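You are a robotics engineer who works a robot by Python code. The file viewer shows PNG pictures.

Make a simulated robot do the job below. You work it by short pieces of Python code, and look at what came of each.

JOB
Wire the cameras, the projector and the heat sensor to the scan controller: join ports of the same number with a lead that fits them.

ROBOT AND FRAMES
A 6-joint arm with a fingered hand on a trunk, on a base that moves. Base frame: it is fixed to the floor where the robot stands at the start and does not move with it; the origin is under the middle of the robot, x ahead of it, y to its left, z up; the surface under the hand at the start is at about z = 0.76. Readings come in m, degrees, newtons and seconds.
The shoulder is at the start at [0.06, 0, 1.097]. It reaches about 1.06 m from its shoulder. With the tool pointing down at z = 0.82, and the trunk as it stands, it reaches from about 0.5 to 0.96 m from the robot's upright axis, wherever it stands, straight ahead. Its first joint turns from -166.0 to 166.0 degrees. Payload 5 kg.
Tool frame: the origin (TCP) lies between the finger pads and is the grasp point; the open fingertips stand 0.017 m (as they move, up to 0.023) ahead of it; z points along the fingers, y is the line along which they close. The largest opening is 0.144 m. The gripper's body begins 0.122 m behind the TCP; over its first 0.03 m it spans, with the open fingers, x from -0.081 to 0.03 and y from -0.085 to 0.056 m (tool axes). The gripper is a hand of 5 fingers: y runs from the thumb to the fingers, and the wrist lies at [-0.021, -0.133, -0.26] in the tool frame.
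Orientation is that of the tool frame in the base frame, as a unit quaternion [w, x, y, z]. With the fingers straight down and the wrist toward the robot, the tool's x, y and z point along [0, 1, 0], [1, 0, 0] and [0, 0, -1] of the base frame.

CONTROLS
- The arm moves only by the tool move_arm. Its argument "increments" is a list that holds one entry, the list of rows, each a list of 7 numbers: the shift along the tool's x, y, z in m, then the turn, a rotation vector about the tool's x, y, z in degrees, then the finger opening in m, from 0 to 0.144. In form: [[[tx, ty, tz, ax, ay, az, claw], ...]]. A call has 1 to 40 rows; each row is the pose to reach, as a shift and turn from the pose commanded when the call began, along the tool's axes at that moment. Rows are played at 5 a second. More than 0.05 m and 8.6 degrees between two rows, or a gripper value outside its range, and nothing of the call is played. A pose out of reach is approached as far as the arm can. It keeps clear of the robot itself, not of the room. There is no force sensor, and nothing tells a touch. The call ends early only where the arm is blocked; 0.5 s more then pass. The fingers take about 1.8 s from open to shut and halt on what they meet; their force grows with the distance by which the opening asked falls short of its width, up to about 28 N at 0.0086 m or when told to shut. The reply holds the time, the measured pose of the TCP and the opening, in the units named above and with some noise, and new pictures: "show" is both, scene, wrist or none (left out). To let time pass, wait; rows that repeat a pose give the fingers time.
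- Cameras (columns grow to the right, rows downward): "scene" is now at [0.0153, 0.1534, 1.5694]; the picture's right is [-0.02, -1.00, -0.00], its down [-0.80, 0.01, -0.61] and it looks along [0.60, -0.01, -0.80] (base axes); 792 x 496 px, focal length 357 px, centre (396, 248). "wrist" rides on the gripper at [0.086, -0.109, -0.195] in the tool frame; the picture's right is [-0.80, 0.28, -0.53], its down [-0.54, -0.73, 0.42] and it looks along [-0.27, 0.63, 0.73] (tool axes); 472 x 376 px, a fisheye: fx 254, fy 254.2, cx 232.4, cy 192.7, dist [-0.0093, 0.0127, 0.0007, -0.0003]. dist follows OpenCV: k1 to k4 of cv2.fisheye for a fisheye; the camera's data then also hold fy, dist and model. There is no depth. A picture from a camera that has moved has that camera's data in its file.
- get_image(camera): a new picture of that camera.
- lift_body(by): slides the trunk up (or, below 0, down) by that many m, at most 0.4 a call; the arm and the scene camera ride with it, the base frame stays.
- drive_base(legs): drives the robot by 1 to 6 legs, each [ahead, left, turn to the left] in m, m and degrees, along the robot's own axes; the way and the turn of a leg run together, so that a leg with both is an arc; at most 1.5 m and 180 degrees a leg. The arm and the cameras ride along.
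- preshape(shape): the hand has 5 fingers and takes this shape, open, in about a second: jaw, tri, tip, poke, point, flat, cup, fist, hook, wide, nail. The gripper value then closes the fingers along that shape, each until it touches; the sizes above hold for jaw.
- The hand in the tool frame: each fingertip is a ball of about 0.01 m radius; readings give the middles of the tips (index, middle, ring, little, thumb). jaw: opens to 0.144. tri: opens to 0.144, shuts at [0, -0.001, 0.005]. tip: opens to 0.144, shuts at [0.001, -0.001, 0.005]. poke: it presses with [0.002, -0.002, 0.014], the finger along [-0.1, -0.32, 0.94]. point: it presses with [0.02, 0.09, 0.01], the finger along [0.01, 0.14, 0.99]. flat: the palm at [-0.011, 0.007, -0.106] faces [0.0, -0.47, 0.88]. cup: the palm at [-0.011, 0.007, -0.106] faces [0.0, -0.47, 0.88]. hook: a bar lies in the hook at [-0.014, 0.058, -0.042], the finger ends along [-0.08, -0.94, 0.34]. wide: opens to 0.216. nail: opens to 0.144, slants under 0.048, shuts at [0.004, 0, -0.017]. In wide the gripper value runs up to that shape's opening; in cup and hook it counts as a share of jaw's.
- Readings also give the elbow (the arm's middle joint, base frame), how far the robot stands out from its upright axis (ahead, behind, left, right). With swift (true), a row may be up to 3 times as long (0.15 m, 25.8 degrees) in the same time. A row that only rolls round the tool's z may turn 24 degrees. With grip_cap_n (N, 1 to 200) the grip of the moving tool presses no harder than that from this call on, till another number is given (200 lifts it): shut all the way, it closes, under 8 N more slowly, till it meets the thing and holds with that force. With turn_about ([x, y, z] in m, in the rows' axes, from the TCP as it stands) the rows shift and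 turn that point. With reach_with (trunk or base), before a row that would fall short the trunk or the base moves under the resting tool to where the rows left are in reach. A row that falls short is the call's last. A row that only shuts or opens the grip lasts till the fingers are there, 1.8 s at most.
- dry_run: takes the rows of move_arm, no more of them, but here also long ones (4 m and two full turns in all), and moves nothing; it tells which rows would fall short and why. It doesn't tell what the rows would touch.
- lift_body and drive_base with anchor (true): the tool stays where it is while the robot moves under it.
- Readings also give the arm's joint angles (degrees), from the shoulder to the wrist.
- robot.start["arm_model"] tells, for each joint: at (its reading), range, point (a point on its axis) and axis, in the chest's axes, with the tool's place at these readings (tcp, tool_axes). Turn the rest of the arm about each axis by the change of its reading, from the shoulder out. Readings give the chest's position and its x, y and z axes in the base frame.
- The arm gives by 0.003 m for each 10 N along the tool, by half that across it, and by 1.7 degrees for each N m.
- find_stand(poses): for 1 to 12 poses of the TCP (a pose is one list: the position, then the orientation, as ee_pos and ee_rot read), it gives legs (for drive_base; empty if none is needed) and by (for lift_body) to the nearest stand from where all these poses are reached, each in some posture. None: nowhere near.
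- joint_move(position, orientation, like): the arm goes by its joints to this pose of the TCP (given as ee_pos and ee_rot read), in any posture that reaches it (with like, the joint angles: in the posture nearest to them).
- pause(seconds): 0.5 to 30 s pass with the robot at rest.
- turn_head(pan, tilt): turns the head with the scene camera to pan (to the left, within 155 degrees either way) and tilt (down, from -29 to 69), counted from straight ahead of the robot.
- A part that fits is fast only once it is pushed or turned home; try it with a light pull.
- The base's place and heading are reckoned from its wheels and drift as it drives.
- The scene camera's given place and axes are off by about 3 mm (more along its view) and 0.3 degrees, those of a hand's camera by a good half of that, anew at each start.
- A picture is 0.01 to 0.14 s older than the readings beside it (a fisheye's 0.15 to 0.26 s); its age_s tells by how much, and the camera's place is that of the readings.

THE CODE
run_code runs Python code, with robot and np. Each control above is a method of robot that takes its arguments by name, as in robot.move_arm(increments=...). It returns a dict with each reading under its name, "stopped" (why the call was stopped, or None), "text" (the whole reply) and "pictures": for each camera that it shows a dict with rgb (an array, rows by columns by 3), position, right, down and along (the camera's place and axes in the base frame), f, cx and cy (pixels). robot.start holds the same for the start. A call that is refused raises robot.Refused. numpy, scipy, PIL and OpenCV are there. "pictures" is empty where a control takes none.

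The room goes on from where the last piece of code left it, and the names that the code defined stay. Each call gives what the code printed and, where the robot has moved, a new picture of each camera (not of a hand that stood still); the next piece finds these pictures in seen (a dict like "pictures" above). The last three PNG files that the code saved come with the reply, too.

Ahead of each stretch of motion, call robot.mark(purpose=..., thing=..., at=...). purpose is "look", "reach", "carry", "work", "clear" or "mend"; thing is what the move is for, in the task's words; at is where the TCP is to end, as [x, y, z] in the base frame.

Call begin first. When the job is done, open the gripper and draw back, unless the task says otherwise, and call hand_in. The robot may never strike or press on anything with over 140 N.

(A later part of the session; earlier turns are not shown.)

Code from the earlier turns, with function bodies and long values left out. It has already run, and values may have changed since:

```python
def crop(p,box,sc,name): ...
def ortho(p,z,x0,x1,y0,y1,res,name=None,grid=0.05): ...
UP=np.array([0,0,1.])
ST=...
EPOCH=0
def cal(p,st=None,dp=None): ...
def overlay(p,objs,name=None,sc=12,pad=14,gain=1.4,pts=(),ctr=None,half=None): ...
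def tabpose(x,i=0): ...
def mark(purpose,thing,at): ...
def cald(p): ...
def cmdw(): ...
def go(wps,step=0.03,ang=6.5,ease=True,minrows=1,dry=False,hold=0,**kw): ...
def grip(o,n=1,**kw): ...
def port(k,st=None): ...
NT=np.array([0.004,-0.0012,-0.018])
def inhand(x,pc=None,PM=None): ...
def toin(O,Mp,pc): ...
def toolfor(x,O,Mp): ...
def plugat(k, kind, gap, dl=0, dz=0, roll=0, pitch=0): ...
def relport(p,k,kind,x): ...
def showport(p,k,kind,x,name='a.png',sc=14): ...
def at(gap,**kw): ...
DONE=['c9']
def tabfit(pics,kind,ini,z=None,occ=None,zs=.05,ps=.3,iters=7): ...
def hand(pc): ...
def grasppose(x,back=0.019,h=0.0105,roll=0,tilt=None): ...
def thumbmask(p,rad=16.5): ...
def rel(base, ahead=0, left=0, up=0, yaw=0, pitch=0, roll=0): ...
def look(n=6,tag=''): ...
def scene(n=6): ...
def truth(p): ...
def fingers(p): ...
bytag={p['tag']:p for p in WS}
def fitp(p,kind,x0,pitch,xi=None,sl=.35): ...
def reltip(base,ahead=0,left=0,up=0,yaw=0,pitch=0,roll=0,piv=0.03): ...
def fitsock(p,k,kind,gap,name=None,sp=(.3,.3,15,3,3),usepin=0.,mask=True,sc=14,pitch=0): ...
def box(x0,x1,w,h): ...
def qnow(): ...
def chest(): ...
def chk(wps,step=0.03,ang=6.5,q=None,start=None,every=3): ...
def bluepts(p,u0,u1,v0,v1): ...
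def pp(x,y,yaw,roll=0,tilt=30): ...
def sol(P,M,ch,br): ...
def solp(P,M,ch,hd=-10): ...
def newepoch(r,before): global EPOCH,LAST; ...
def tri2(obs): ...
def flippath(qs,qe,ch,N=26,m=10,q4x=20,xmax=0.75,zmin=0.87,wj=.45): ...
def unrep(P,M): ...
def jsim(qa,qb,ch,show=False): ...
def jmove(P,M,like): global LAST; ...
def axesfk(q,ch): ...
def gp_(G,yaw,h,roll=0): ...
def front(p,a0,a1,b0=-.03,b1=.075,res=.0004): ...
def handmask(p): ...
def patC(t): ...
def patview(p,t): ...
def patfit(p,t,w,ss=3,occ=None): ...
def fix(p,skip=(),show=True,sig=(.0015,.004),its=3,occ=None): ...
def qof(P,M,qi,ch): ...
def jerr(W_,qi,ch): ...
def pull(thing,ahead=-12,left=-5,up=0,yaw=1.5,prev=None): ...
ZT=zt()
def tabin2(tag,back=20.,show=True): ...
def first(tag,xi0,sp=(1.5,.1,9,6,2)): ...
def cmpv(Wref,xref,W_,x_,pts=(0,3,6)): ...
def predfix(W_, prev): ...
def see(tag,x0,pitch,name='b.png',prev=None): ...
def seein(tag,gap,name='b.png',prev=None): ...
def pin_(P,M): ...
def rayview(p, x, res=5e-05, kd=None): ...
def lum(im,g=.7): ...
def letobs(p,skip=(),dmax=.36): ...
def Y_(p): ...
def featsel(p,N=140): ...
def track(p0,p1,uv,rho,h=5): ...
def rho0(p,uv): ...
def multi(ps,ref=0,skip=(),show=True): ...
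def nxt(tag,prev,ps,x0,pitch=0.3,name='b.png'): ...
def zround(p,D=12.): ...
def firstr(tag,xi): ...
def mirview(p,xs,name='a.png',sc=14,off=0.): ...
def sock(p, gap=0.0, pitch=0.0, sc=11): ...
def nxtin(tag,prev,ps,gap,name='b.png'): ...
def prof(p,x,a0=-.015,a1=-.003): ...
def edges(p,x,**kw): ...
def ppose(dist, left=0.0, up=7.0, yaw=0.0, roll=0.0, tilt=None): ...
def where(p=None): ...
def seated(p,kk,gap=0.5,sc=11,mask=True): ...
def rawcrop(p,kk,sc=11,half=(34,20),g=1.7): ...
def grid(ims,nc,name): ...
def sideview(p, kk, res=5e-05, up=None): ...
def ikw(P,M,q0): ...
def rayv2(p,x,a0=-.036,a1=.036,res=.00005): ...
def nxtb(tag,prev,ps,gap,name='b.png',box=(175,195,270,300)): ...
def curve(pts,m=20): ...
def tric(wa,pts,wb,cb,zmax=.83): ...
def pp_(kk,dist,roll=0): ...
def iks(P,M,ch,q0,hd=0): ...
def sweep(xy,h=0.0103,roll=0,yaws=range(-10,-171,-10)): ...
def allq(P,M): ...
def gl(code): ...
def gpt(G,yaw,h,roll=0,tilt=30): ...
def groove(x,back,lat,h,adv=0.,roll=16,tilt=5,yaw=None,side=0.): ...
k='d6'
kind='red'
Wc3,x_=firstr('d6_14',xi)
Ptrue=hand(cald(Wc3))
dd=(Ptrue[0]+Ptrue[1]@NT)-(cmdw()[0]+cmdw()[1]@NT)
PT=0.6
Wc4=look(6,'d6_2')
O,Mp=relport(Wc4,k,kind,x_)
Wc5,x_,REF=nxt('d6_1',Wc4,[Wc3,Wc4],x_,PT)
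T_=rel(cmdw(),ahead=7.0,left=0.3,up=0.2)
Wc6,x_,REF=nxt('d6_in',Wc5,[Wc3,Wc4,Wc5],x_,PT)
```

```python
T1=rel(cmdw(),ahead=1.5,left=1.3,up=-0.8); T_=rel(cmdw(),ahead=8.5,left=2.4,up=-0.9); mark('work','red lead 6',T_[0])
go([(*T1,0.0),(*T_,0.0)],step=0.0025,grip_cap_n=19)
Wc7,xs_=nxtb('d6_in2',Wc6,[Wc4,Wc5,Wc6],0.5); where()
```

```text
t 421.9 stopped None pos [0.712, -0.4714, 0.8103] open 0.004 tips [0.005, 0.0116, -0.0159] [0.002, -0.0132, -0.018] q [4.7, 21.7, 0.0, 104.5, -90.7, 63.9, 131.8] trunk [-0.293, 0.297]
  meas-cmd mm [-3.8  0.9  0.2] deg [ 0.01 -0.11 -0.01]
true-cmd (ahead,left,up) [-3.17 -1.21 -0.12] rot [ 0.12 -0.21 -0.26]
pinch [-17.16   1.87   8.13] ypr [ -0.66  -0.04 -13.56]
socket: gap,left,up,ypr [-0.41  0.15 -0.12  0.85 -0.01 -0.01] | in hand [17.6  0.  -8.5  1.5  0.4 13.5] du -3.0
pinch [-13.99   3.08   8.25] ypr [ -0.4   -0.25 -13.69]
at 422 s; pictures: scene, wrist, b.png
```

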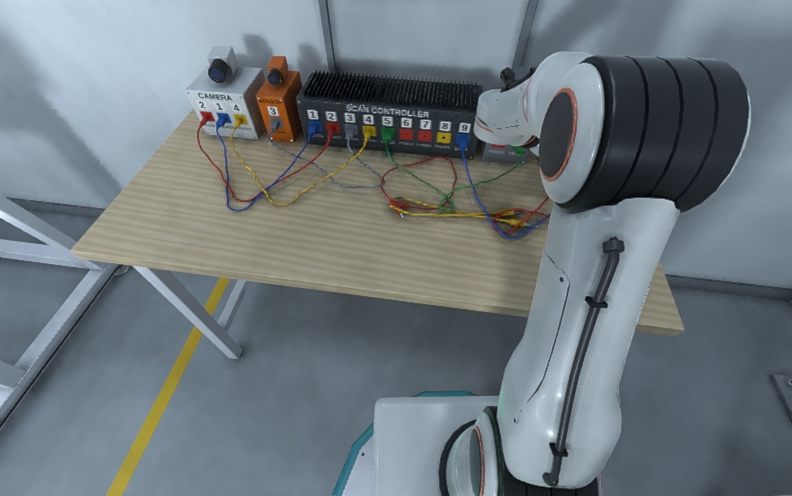

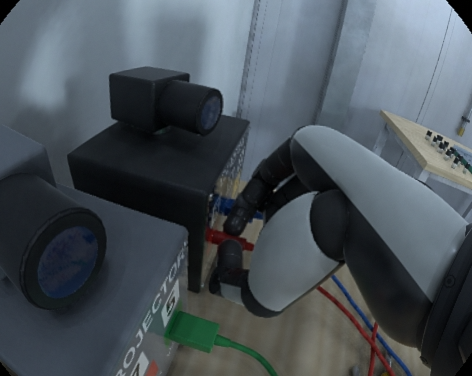

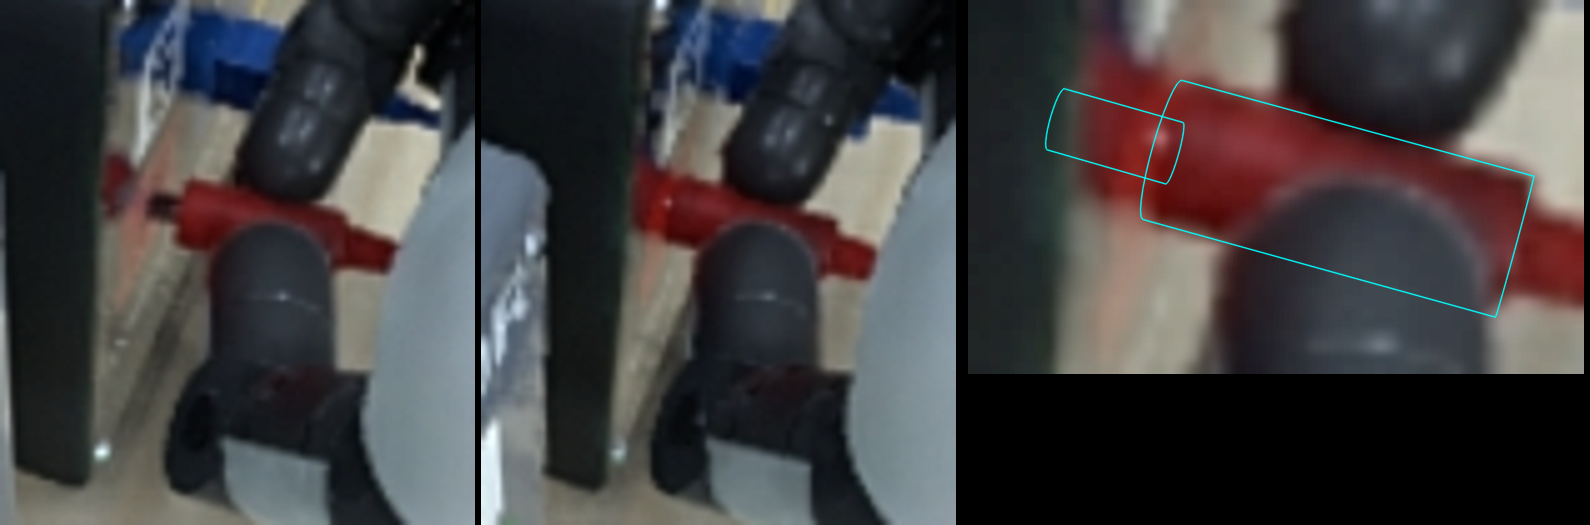

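```python
b=cmdw(); T_=rel(b,ahead=2.6,left=0.9); mark('work','red lead 6',T_[0])
go([(*T_,0.0)],step=0.0025,grip_cap_n=19)
Wc8,xs_=nxtb('d6_home',Wc7,[Wc5,Wc6,Wc7],0.0,name='a.png')
T1=rel(b,ahead=-2,left=-1.5,up=0.2); T_=rel(b,ahead=-7.5,left=-2.6,up=0.3)
go([(*T1,0.0)],step=0.005,grip_cap_n=19) if False else None
go([(*T1,0.0),(*T_,0.0)],step=0.004,grip_cap_n=3)
Wc9,xs_=nxtb('d6_pull',Wc8,[Wc5,Wc7,Wc8],0.0); where()
```

```text
t 422.6 stopped None pos [0.7125, -0.4714, 0.8102] open 0.0041 tips [0.005, 0.0116, -0.0159] [0.002, -0.0132, -0.018] q [4.7, 21.9, 0.0, 104.3, -90.6, 64.0, 131.8] trunk [-0.293, 0.297]
  meas-cmd mm [-6.   0.5  0.1] deg [-0.06 -0.35 -0.23]
true-cmd (ahead,left,up) [-5.63 -2.06 -0.16] rot [ 0.15 -0.2  -0.21]
pinch [-17.01   1.92   8.09] ypr [ -0.61  -0.05 -13.53]
socket: gap,left,up,ypr [-0.55  0.17 -0.12  0.69 -0.01 -0.01] | in hand [17.6  0.  -8.4  1.3  0.3 13.5] du -3.0
t 424.1 stopped None pos [0.7081, -0.4736, 0.8113] open 0.0041 tips [0.0047, 0.012, -0.0149] [0.0044, -0.0148, -0.0175] q [4.8, 20.9, 0.0, 105.5, -91.0, 63.4, 132.2] trunk [-0.293, 0.297]
  meas-cmd mm [ 0.1 -0.1  0.9] deg [-0.06 -0.19  0.23]
true-cmd (ahead,left,up) [1.75 1.11 0.33] rot [ 0.04 -0.15  0.16]
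pinch [-19.74   1.59   8.87] ypr [ -0.24  -0.1  -13.65]
socket: gap,left,up,ypr [-0.34 -0.01  0.05 -1.74 -0.01 -0.06] | in hand [20.1  1.1 -8.8 -1.5 -0.3 13.6] du -6.4
pinch [-21.49   0.48   8.55] ypr [ -0.4   -0.25 -13.69]
at 424 s; pictures: scene, wrist, a.png, b.png
```

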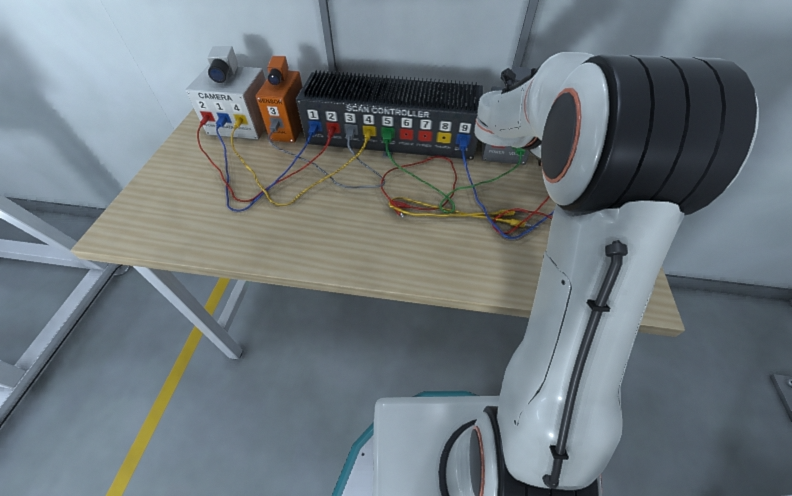

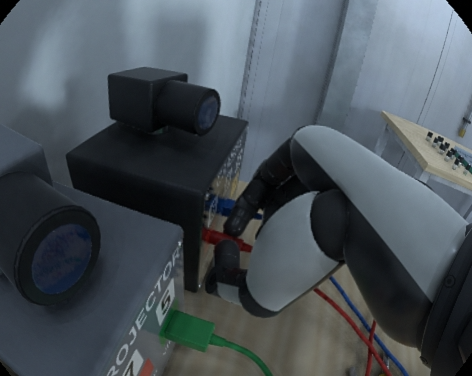

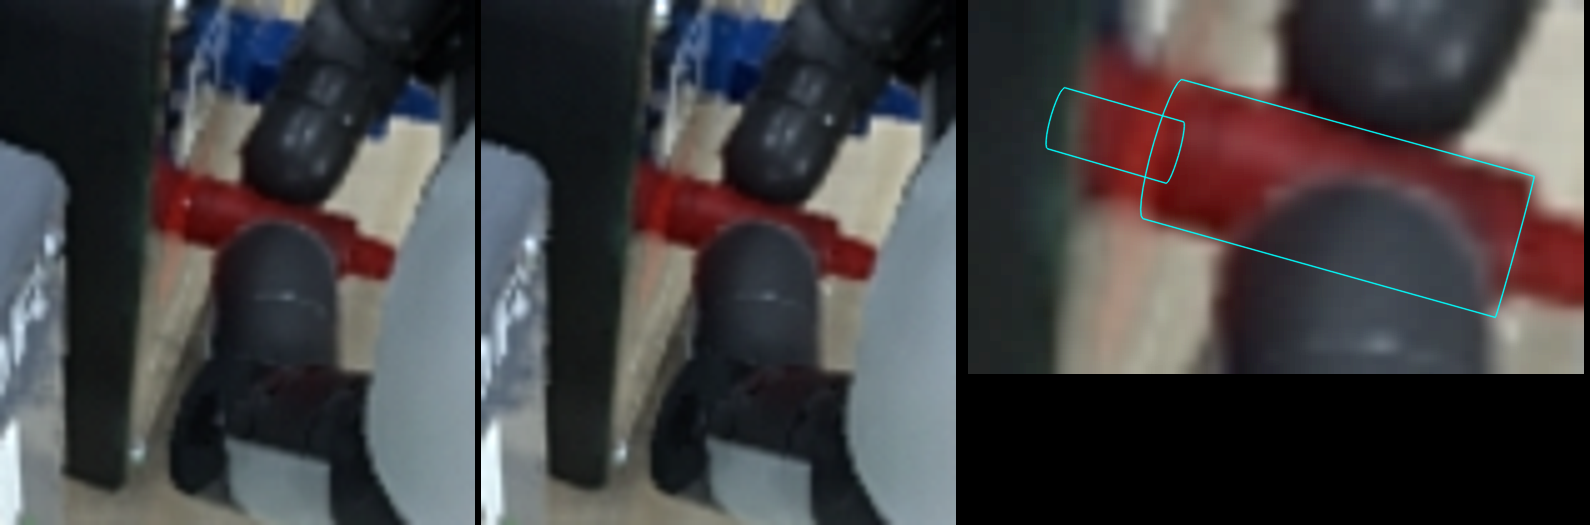

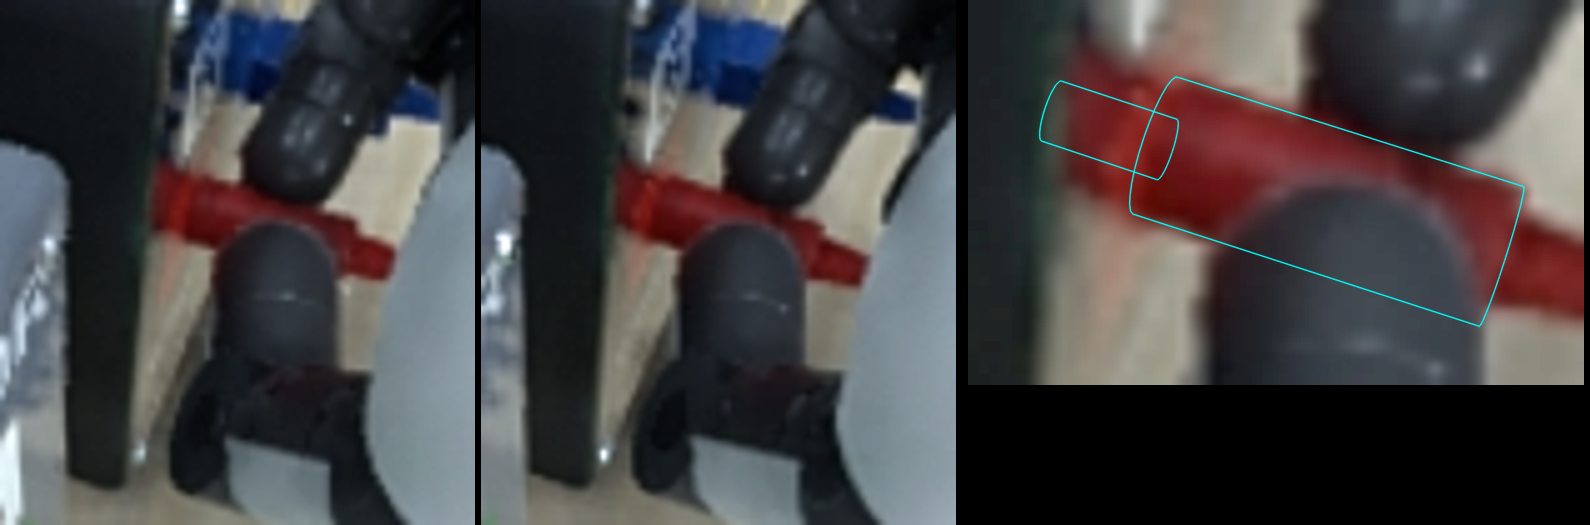

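```python
DONE.append('d6')
b=cmdw(); U1=rel(b,ahead=1.5,left=0.5); U2=rel(b,ahead=-2,left=6,up=28)
Ph,Mh=gp_((0.575,-0.40),-55,0.10,0)
mark('clear','red lead 6',U2[0])
go([(*U1,0.011)],grip_cap_n=200)
go([(*U2,0.011,0.012)])
Wd3=look(6,'d6_up'); Wd3['dp']=np.zeros(6); fix(Wd3); truth(Wd3)
grid([seated(Wd3,kk,mask=False,sc=9) for kk in ('d5','d6','d9')]+[rawcrop(Wd3,kk,sc=8) for kk in ('d5','d6','d9')],3,'a.png')
S=scene(6); ortho(cal(S),ZT+.005,0.42,0.80,-0.56,0.02,0.0004,'b.png')
```

```text
t 424.8 stopped None pos [0.7098, -0.4727, 0.8093] open 0.0069 tips [0.0047, 0.0137, -0.0149] [0.0043, -0.0168, -0.0169] q [4.8, 21.2, 0.0, 105.3, -90.9, 63.5, 132.1] trunk [-0.293, 0.297]
  meas-cmd mm [ 0.3  0.6 -1.1] deg [-0.03 -0.2   0.12]
t 426.2 stopped None pos [0.7086, -0.4676, 0.8368] open 0.0106 tips [0.0041, 0.0158, -0.0149] [0.0029, -0.0171, -0.017] q [4.2, 18.6, 0.0, 104.5, -89.0, 65.3, 127.8] trunk [-0.293, 0.297]
  meas-cmd mm [ 1.5 -0.3 -1.6] deg [-0.03 -0.2   0.12]
fix d6_up 4 dp [-1.71  1.11  0.07] [-0.02  0.07  0.03] pinch sd [0.08 0.16 0.32] px rms 0.02 []
true-cmd (ahead,left,up) [ 0.64  0.65 -0.83] rot [ 0.06 -0.09  0.01]
d6_up d5 gap,left,up,ypr [ 0.56  0.38 -0.01 -0.92 -0.39 -0.03] sd gap 0.05
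d6_up d6 gap,left,up,ypr [ 2.94  0.    0.   -4.63  0.01  0.  ] sd gap 12.75
d6_up d9 gap,left,up,ypr [ 0.41  0.04 -0.04 -0.62 -0.01  0.05] sd gap 0.07
at 426 s; pictures: scene, wrist, a.png, b.png
```

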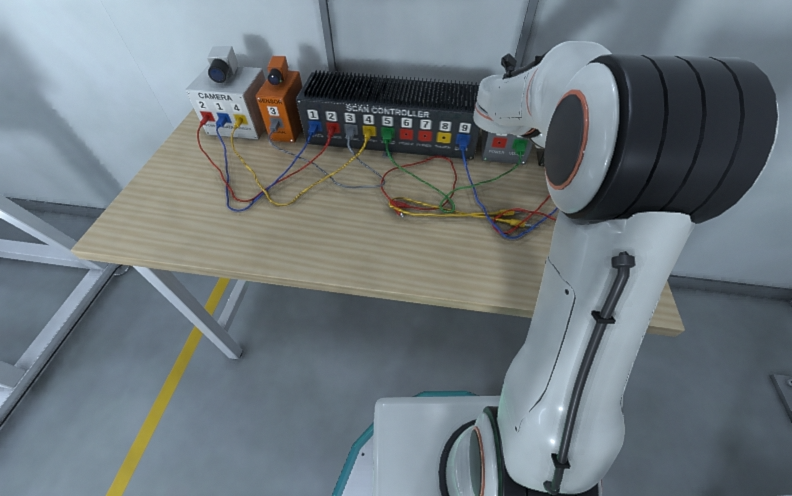

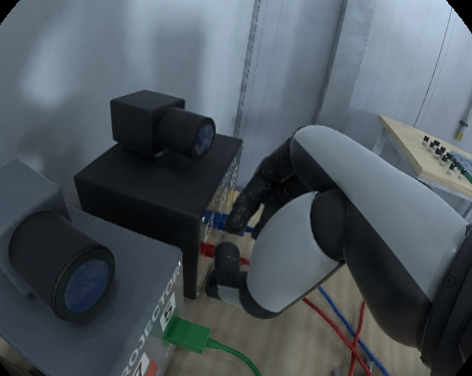

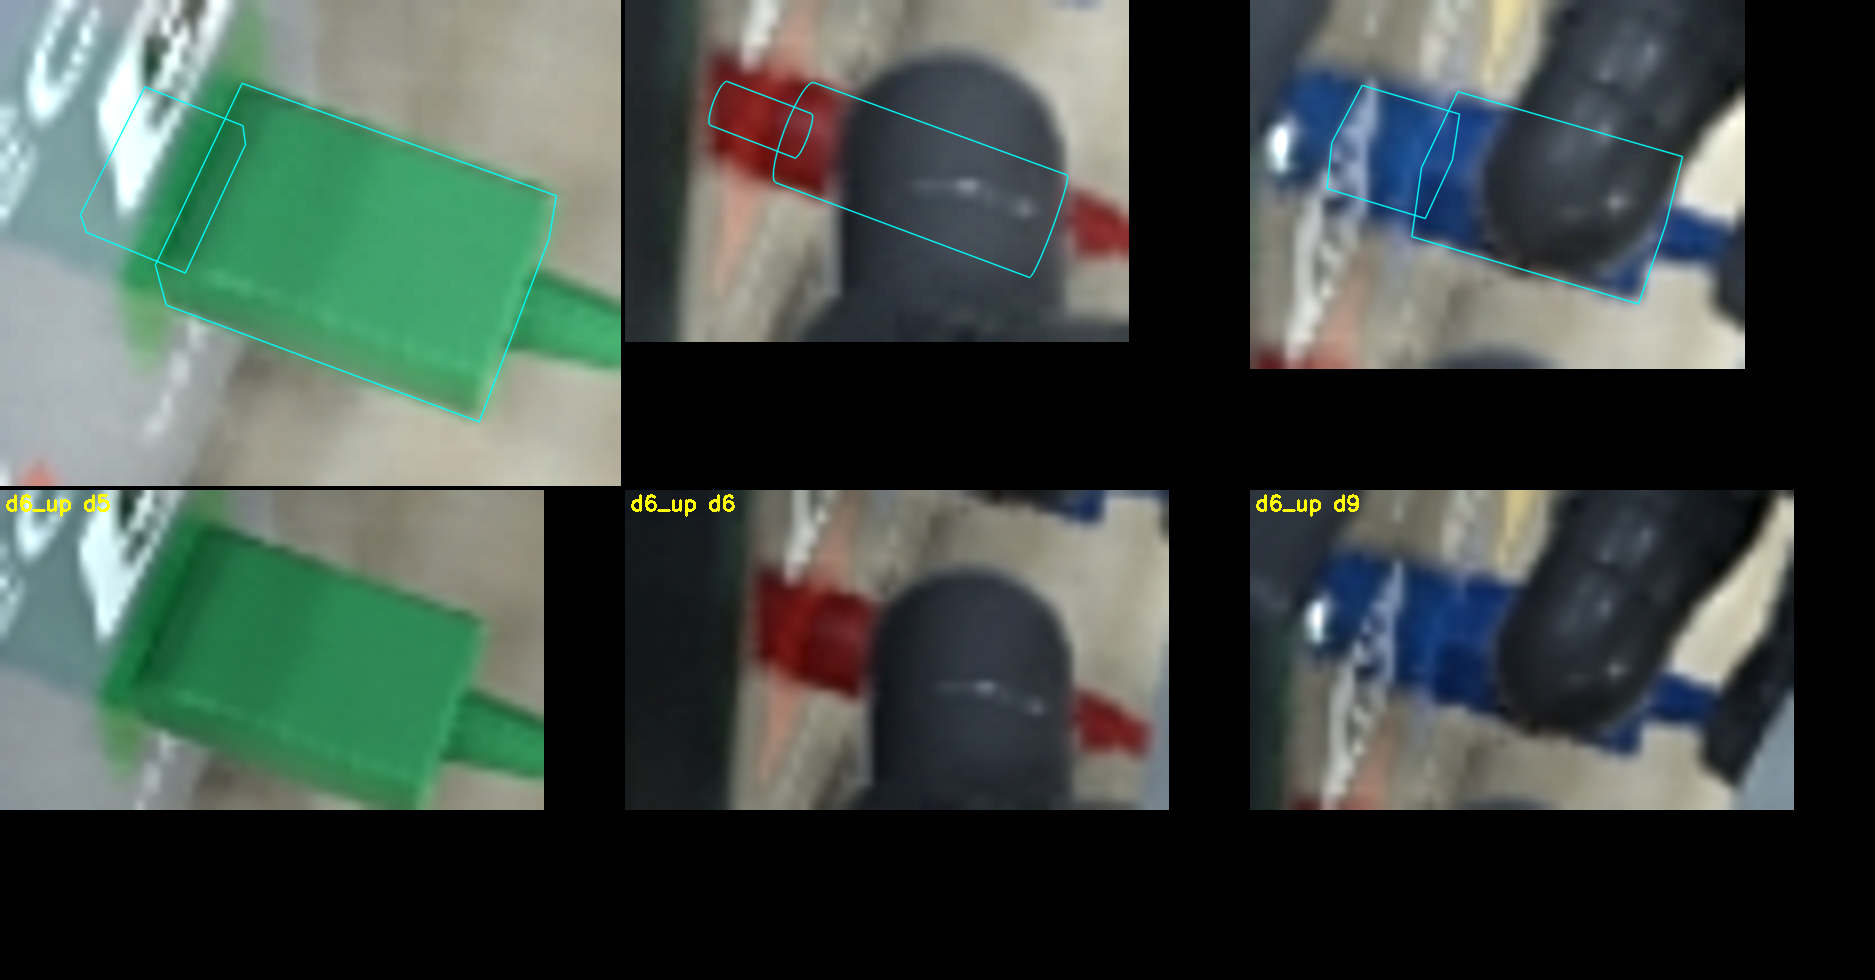

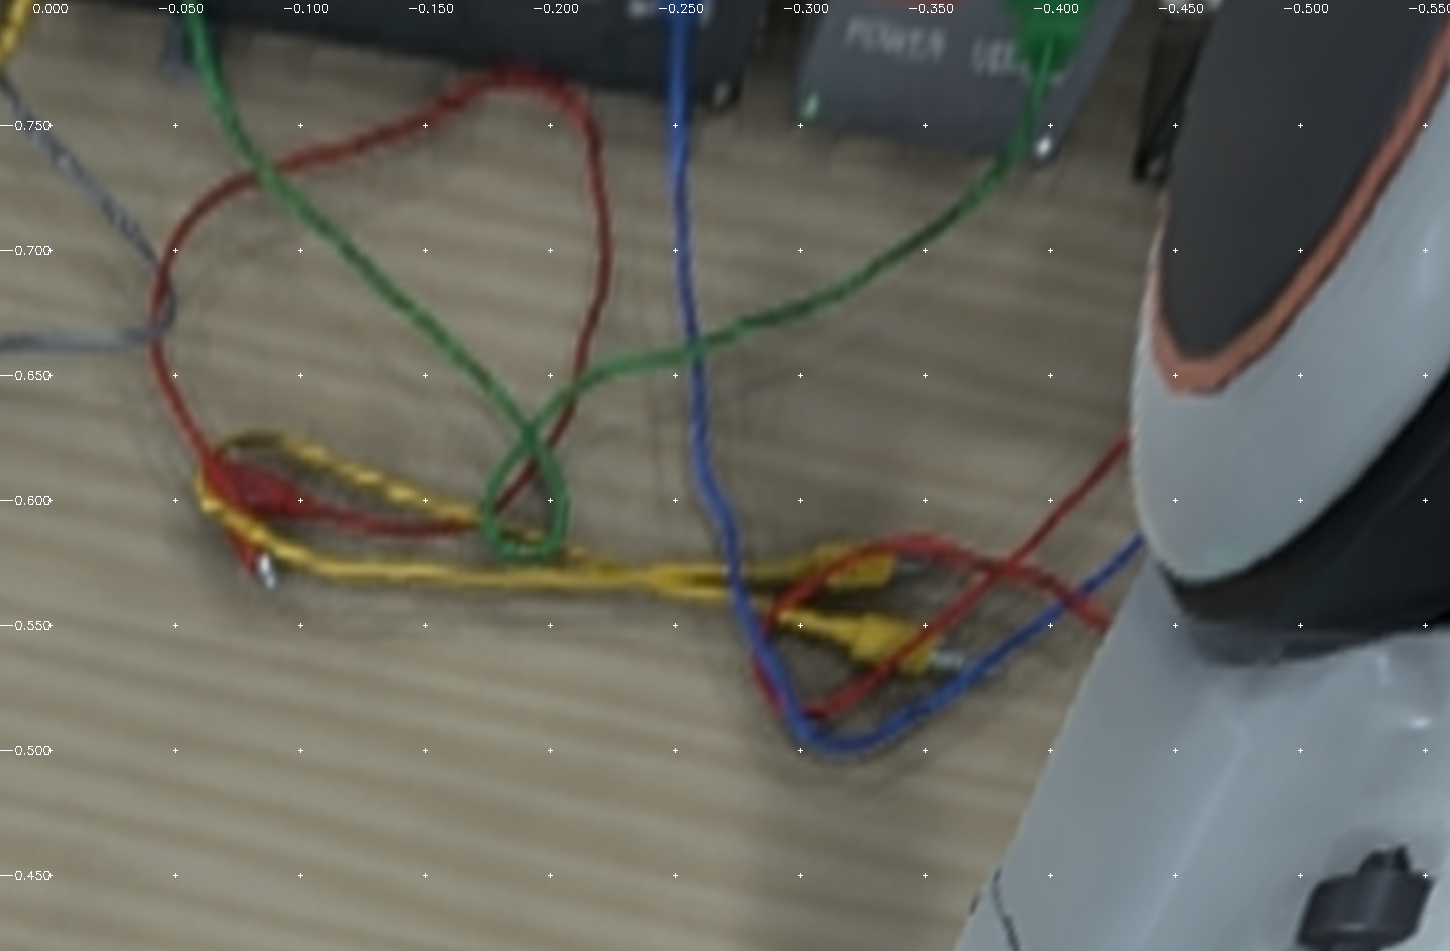

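```python
Ph,Mh=gp_((0.545,-0.425),-100,0.065,3)
wp_=[(*gp_((0.64,-0.44),-40,0.10,-6),0.014),(Ph,Mh,0.018)]
q_=chk(wp_); mark('reach','red lead 6',Ph)
go(wp_,step=0.03)
We3=look(6,'r2a_hov'); w_=cal(We3)
ortho(w_,ZT+.006,0.44,0.66,-0.56,-0.26,0.00025,'b.png',grid=0.025)
```

```text
0 [ 0.702 -0.459  0.839] [  4.  19.   0. 104. -88.  68. 128.] 
3 [ 0.663 -0.45   0.842] [  2.  20.   0. 100. -83.  84. 128.] 
6 [ 0.629 -0.443  0.842] [  1.  23.   0.  94. -80. 100. 130.] 
9 [ 0.597 -0.438  0.836] [  2.  27.   0.  89. -78. 113. 134.] 
12 [ 0.569 -0.433  0.824] [  4.  30.   0.  85. -75. 123. 140.] 
15 [ 0.546 -0.431  0.809] [  8.  33.   0.  82. -71. 129. 147.] 
16 [ 0.544 -0.43   0.807] [  8.  33.   0.  81. -70. 130. 148.] 
rows 17 max joint step 5.7
t 430.2 stopped None pos [0.5417, -0.4362, 0.8079] open 0.017 tips [0.0037, 0.0189, -0.0159] [0.0034, -0.0196, -0.0183] q [8.1, 32.8, 0.0, 81.3, -70.4, 129.9, 147.5] trunk [-0.293, 0.297]
  meas-cmd mm [-0.8  0.4  0.7] deg [0.01 0.26 0.15]
at 430 s; pictures: scene, wrist, b.png
```

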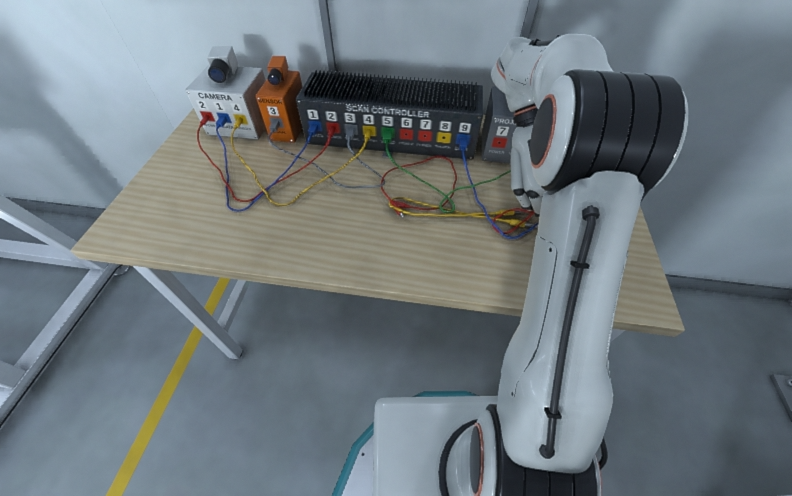

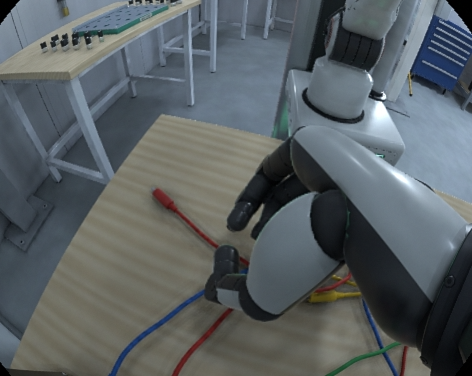

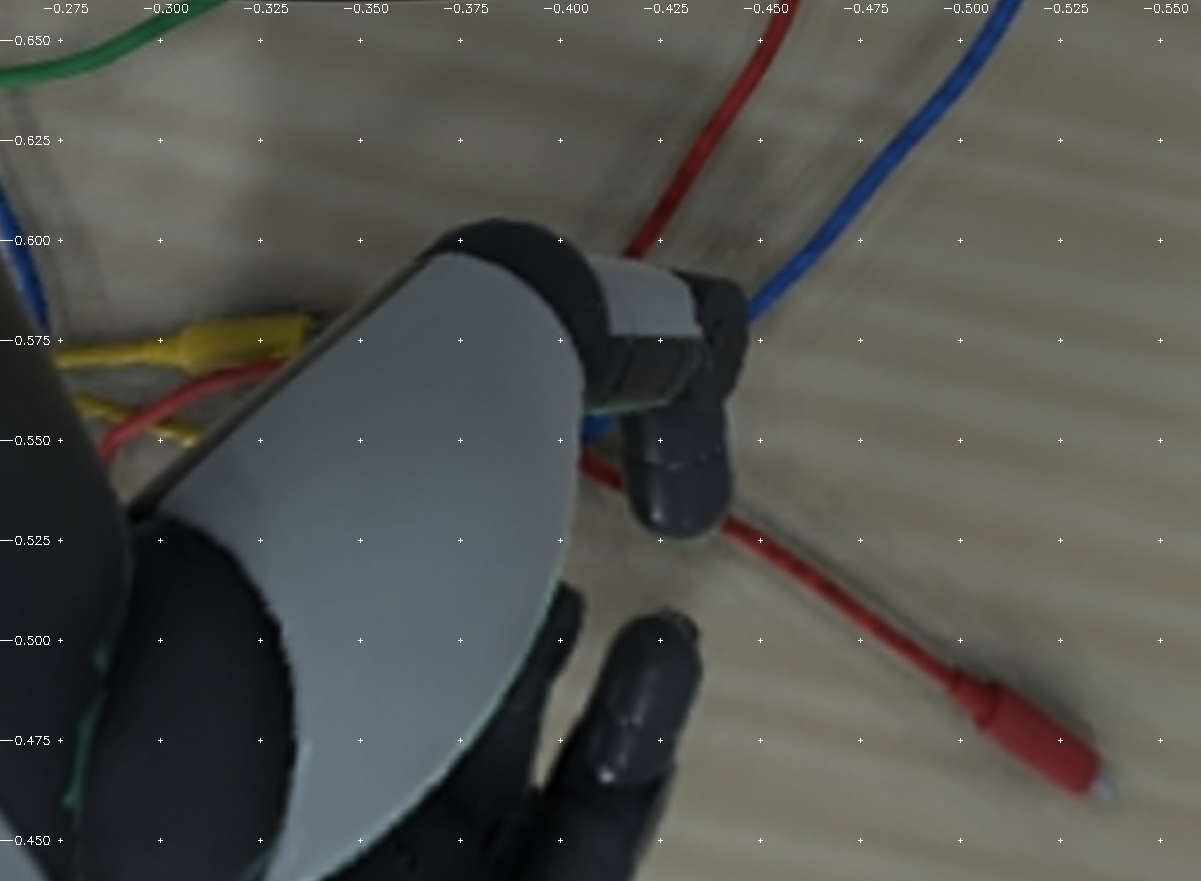

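```python
for tg in ('Wu3','Wu5','Wu6'):
    k='d4'; print(tg,end=' '); where(bytag[tg])
k='c6'; n=port(k)[1]; lft=np.cross(UP,n)
xR2a=tabfit([w_],'red',[465,-531,-128])
overlay(w_,[('red',*tabpose(xR2a))],'b.png',sc=12)
Pg,Mg=grasppose(xR2a,0.0215,0.0103,3); Ph,Mh=grasppose(xR2a,0.034,0.034,3)
q_=chk([(Ph,Mh,0.018),(Pg,Mg,0.018)])
```

```text
Wu3 pinch [-46.31  -1.81   9.16] ypr [ 0.6  -3.14 10.32]
Wu5 pinch [-17.63  -2.07   8.39] ypr [ 0.02 -3.37 10.41]
Wu6 pinch [-16.23  -2.03   8.09] ypr [-0.22 -3.4  10.45]
red table pose [ 467.36 -530.42  765.82 -125.38   -0.08] sd [0.1  0.09 0.05 0.28 0.3 ] rms 0.42
0 [ 0.536 -0.44   0.807] [ 10.  33.   0.  81. -70. 130. 148.] 
3 [ 0.494 -0.494  0.788] [ 19.  36.   0.  79. -67. 133. 154.] 
6 [ 0.476 -0.517  0.752] [ 23.  39.   0.  79. -62. 128. 159.] 
rows 7 max joint step 3.5
at 430 s; pictures: b.png
```

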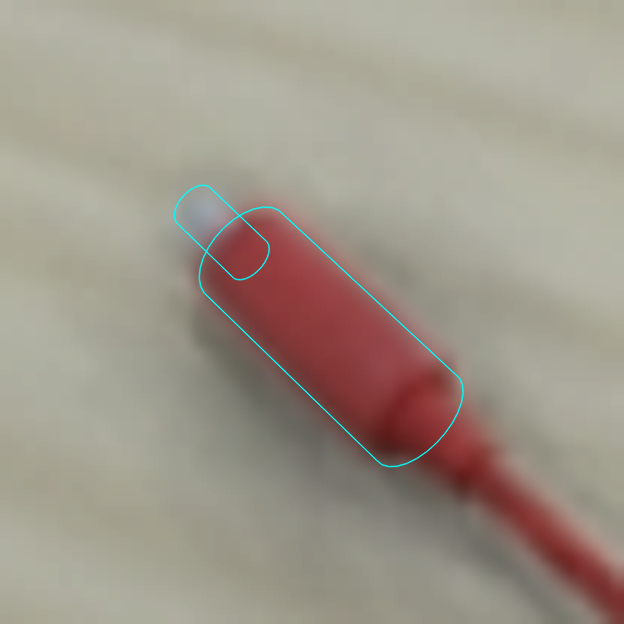

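```python
Ph,Mh=grasppose(xR2a,0.032,0.030,3); mark('reach','red lead 6',Pg)
go([(Ph,Mh,0.018)],step=0.025)
We4=look(6,'r2a_pre'); w_=cal(We4)
xR2a2=tabfit([w_],'red',xR2a[[0,1,3]],occ=[thumbmask(We4)])
overlay(w_,[('red',*tabpose(xR2a2))],'b.png',sc=12); print(((hand(w_)[0]-cmdw()[0])*1e3).round(1))
```

```text
t 432.1 stopped None pos [0.4813, -0.5171, 0.7727] open 0.017 tips [0.0037, 0.0189, -0.0159] [0.0034, -0.0196, -0.0183] q [22.2, 38.2, 0.0, 77.7, -65.0, 132.9, 156.1] trunk [-0.293, 0.297]
  meas-cmd mm [ 0.6 -2.6  0.5] deg [0.29 0.2  0.2 ]
red table pose [ 466.4  -530.3   765.82 -125.14   -0.08] sd [0.06 0.06 0.05 0.31 0.3 ] rms 0.47
[-0.5 -1.8  0.2]
at 432 s; pictures: scene, wrist, b.png
```

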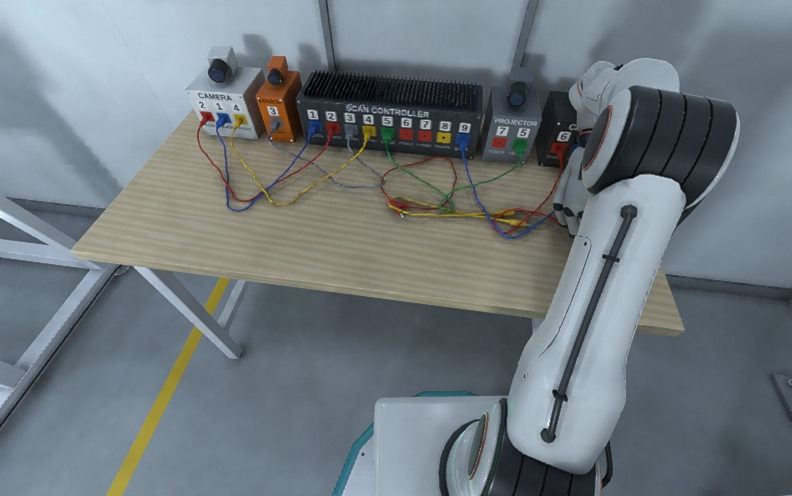

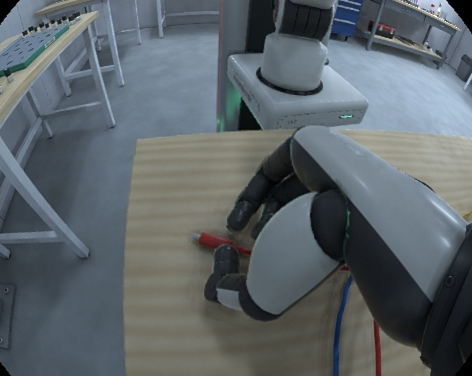

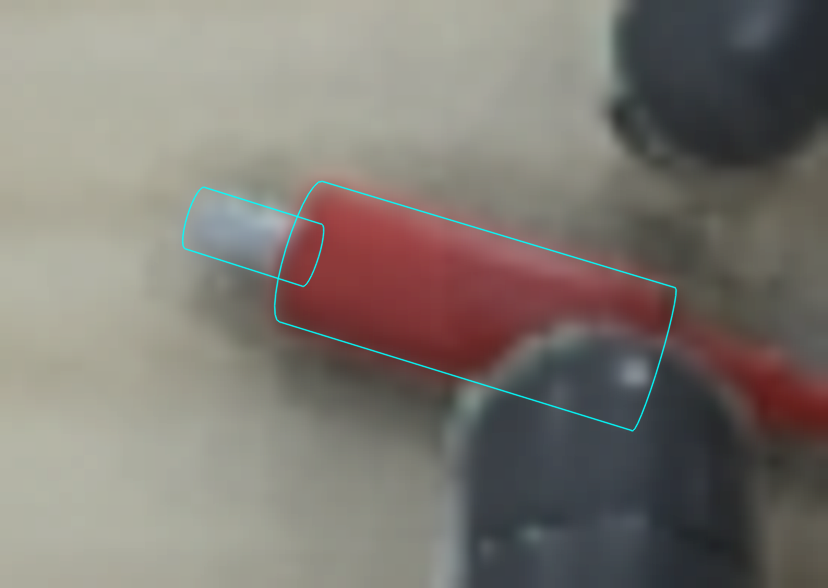

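```python
Pg,Mg=grasppose(xR2a2,0.0215,0.0108,3); Pg=Pg+np.array([0.0002,0.0009,0])
go([(Pg+[0,0,.009],Mg,0.018),(Pg,Mg,0.018,0.005)],step=0.01)
grip(0.0,grip_cap_n=13)
We5=look(6,'r2a_shut'); w_=cal(We5); O_,Mp_=inhand([21.5,0,-6,0,0,0],w_)
xg3_=tabfit([w_],'red',[O_[0]*1e3,O_[1]*1e3,-125],occ=[thumbmask(We5)],iters=9)
xi=toin(*tabpose(xg3_),w_); print('in hand',xi.round(2),fingers(We5),zround(We5))
overlay(w_,[('red',*tabpose(xg3_))],'b.png',sc=12)
S=scene(10); ortho(cal(S),ZT+.005,0.42,0.80,-0.56,0.02,0.0004,'a.png')
```

```text
t 433.7 stopped None pos [0.4749, -0.5209, 0.7551] open 0.0174 tips [0.0042, 0.0178, -0.0172] [0.0034, -0.0196, -0.0183] q [22.9, 38.9, 0.0, 79.1, -63.0, 129.2, 158.4] trunk [-0.293, 0.297]
  meas-cmd mm [1.1 1.1 2.1] deg [0.28 0.23 0.01]
t 435.0 stopped None pos [0.4744, -0.5226, 0.7546] open 0.0087 tips [0.0048, 0.0132, -0.0174] [0.0041, -0.0138, -0.0188] q [22.9, 38.9, 0.0, 79.2, -62.8, 129.0, 158.6] trunk [-0.293, 0.297]
  meas-cmd mm [ 0.6 -0.6  1.6] deg [0.28 0.23 0.01]
red table pose [ 465.98 -529.26  765.82 -123.13   -0.08] sd [0.06 0.06 0.05 0.27 0.3 ] rms 0.51
in hand [22.23 -1.08 -6.54  2.08 -0.23 -2.78] (array([228.28960586, 250.7138983 ]), array([234.90185896, 225.28132139])) -8.5520465386947
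at 435 s; pictures: scene, wrist, b.png, a.png
```

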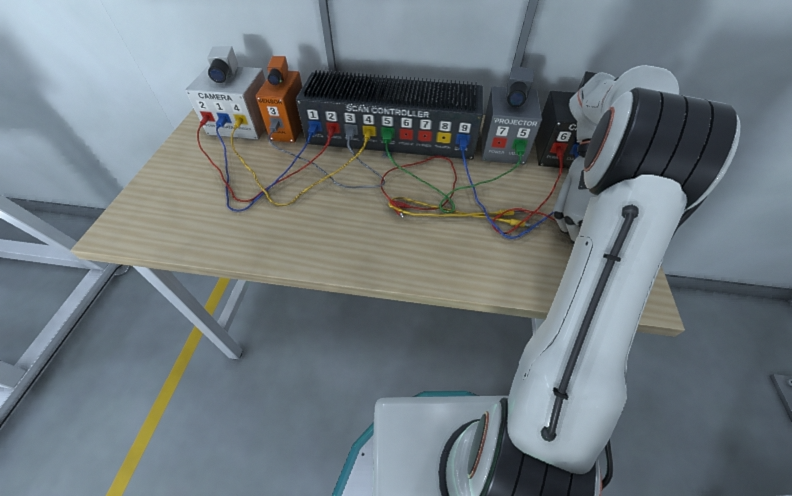

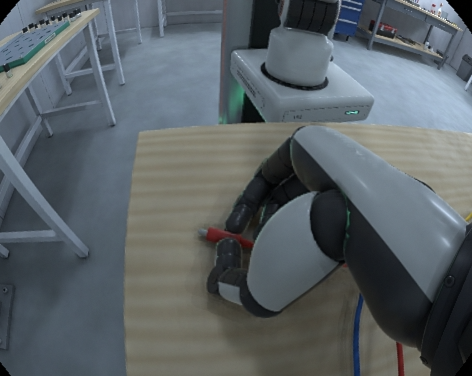

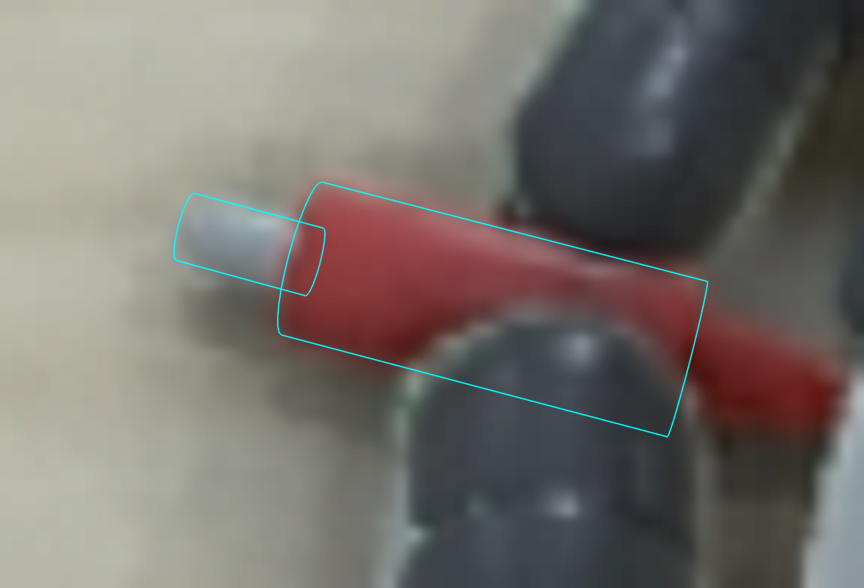

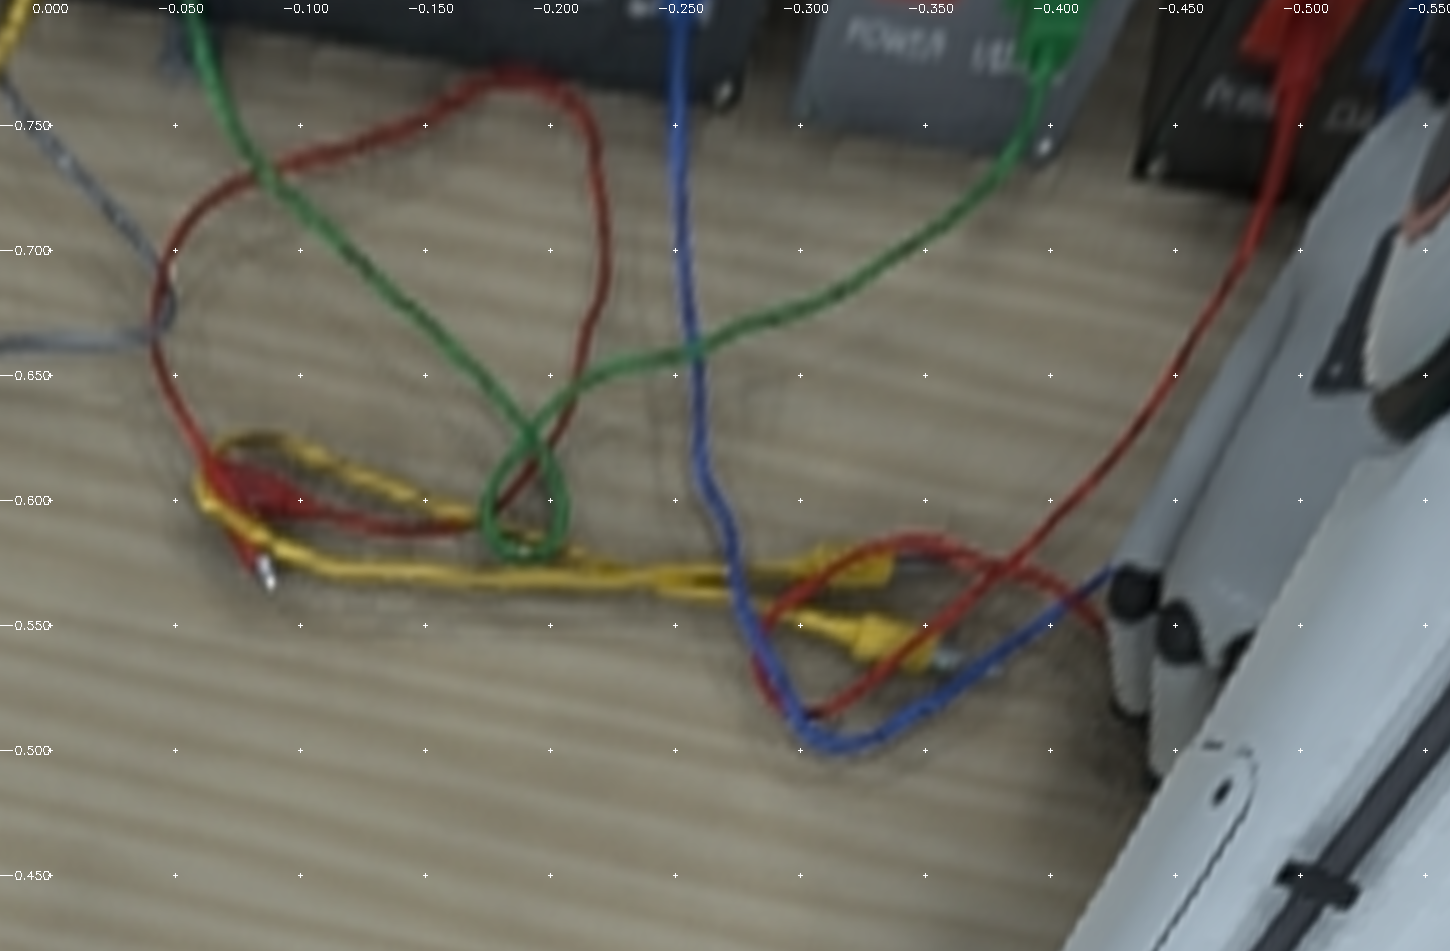

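```python
xi=np.array([22.0,0.3,-8.4,1.0,0.6,-3.0]); RL=12
Pp_,Mp_=toolfor(xi,*plugat(k,kind,0.015,roll=RL+xi[5]))
P_,M_=cmdw()
wpA=[(P_+[0,0,0.014],M_,0.0,0.008),(*gp_((0.52,-0.45),-100,0.075,3),0.0),(*gp_((0.59,-0.33),-55,0.11,5),0.0),(*gp_((0.655,-0.215),-22,0.11,8),0.0)]
wpB=[(Pp_-n*0.018+UP*0.026,Mp_,0.0),(Pp_,Mp_,0.0,0.012)]
q_=chk(wpA+wpB,step=0.028)
mark('carry','red lead 6',Pp_)
go(wpA,step=0.028,grip_cap_n=13)
We6=look(6,'r2a_mid'); S=scene(8); crop(S,(360,120,640,270),4.5,'a.png'); print(fingers(We6))
```

```text
0 [ 0.476 -0.516  0.756] [ 23.  39.   0.  79. -63. 129. 159.] 
3 [ 0.487 -0.501  0.787] [ 19.  34.   0.  83. -66. 128. 153.] 
6 [ 0.525 -0.446  0.821] [  9.  28.   0.  87. -70. 126. 147.] 
9 [ 0.555 -0.399  0.841] [  1.  22.   0.  92. -71. 118. 143.] 
12 [ 0.586 -0.347  0.852] [ -6.  17.   0.  98. -71. 108. 140.] 
15 [ 0.621 -0.285  0.852] [-12.  14.   0. 101. -69.  97. 137.] 
18 [ 0.66  -0.216  0.852] [-17.  12.   0. 103. -67.  84. 133.] 
21 [ 0.704 -0.131  0.846] [-23.  20.   0.  93. -65.  84. 131.] 
24 [ 0.736 -0.095  0.831] [-24.  24.   0.  88. -62.  80. 129.] 
27 [ 0.748 -0.098  0.809] [-23.  27.   0.  87. -62.  78. 131.] 
rows 28 max joint step 4.3
t 439.5 stopped None pos [0.6594, -0.2232, 0.852] open 0.0055 tips [0.0052, 0.0129, -0.0162] [0.003, -0.0139, -0.018] q [-17.6, 11.7, 0.0, 103.4, -66.8, 84.1, 133.4] trunk [-0.293, 0.297]
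  meas-cmd mm [-1.2 -0.4 -0.2] deg [ 0.15 -0.11  0.21]
(array([227.90571656, 250.98741114]), array([231.99975285, 228.34812858]))
at 439 s; pictures: scene, wrist, a.png
```

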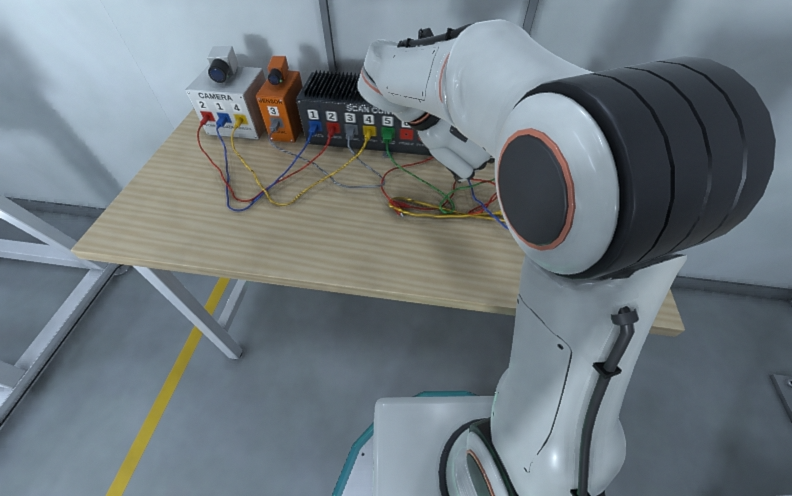

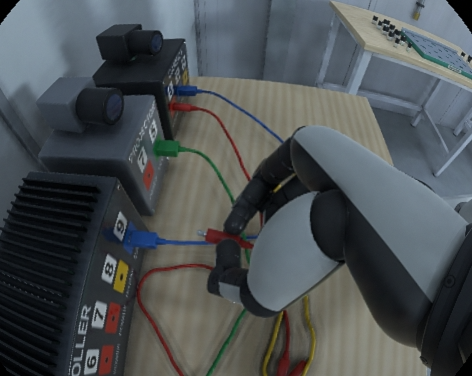

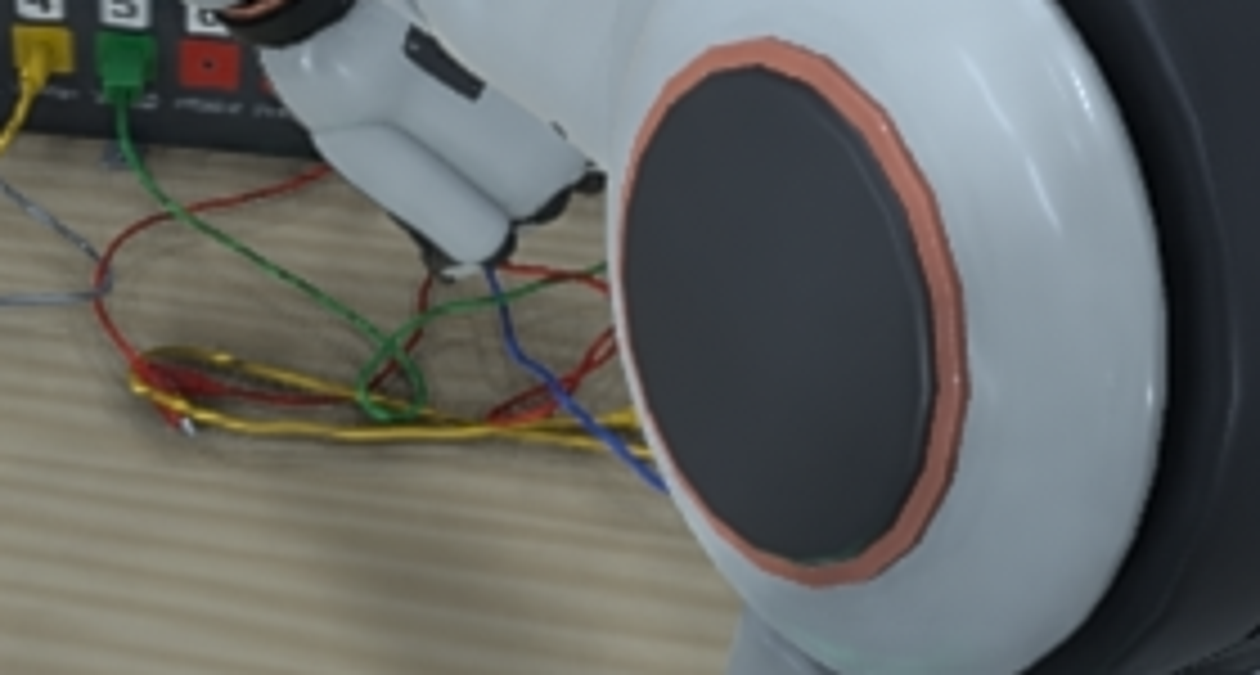

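```python
go(wpB,step=0.025,hold=1,grip_cap_n=13)
Wf3,x_=firstr('c6_15',xi)
S=scene(6); crop(Wf3,(130,40,400,376),3.5,'a.png')
```

```text
t 442.0 stopped None pos [0.7475, -0.1034, 0.8077] open 0.0055 tips [0.0052, 0.0129, -0.0162] [0.0036, -0.0144, -0.0181] q [-23.4, 26.6, 0.0, 87.8, -62.0, 78.0, 131.0] trunk [-0.293, 0.297]
  meas-cmd mm [-1.5  2.  -1.5] deg [-0.08  0.03  0.27]
fix c6_15 15 dp [-0.36 -0.39 -0.83] [0.05 0.09 0.17] pinch sd [0.03 0.02 0.06] px rms 0.02 [('Ld7', [0.1, -0.7], np.float64(0.43)), ('Tp0', [1.6, -0.6], np.float64(0.48))]
true-cmd (ahead,left,up) [-1.71  0.52 -0.14] rot [-0.21  0.04  0.15]
tips (ahead,left,up) [[1.94, -14.1, -0.96], [-0.4, 13.2, -0.11]] z from opening -8.25 tip-line yaw 4.9
in hand [22.75  0.65 -7.3   2.2   0.3  -3.01] rms 0.48 du -4.68
in hand [22.95  0.13 -8.3   2.06  0.3  -3.01] rms 0.48 du -4.68
tip: ahead -15.79 left 1.01 up -0.15  ypr [ 1.26 -0.12  8.79]
at 442 s; pictures: scene, wrist, b.png, a.png
```

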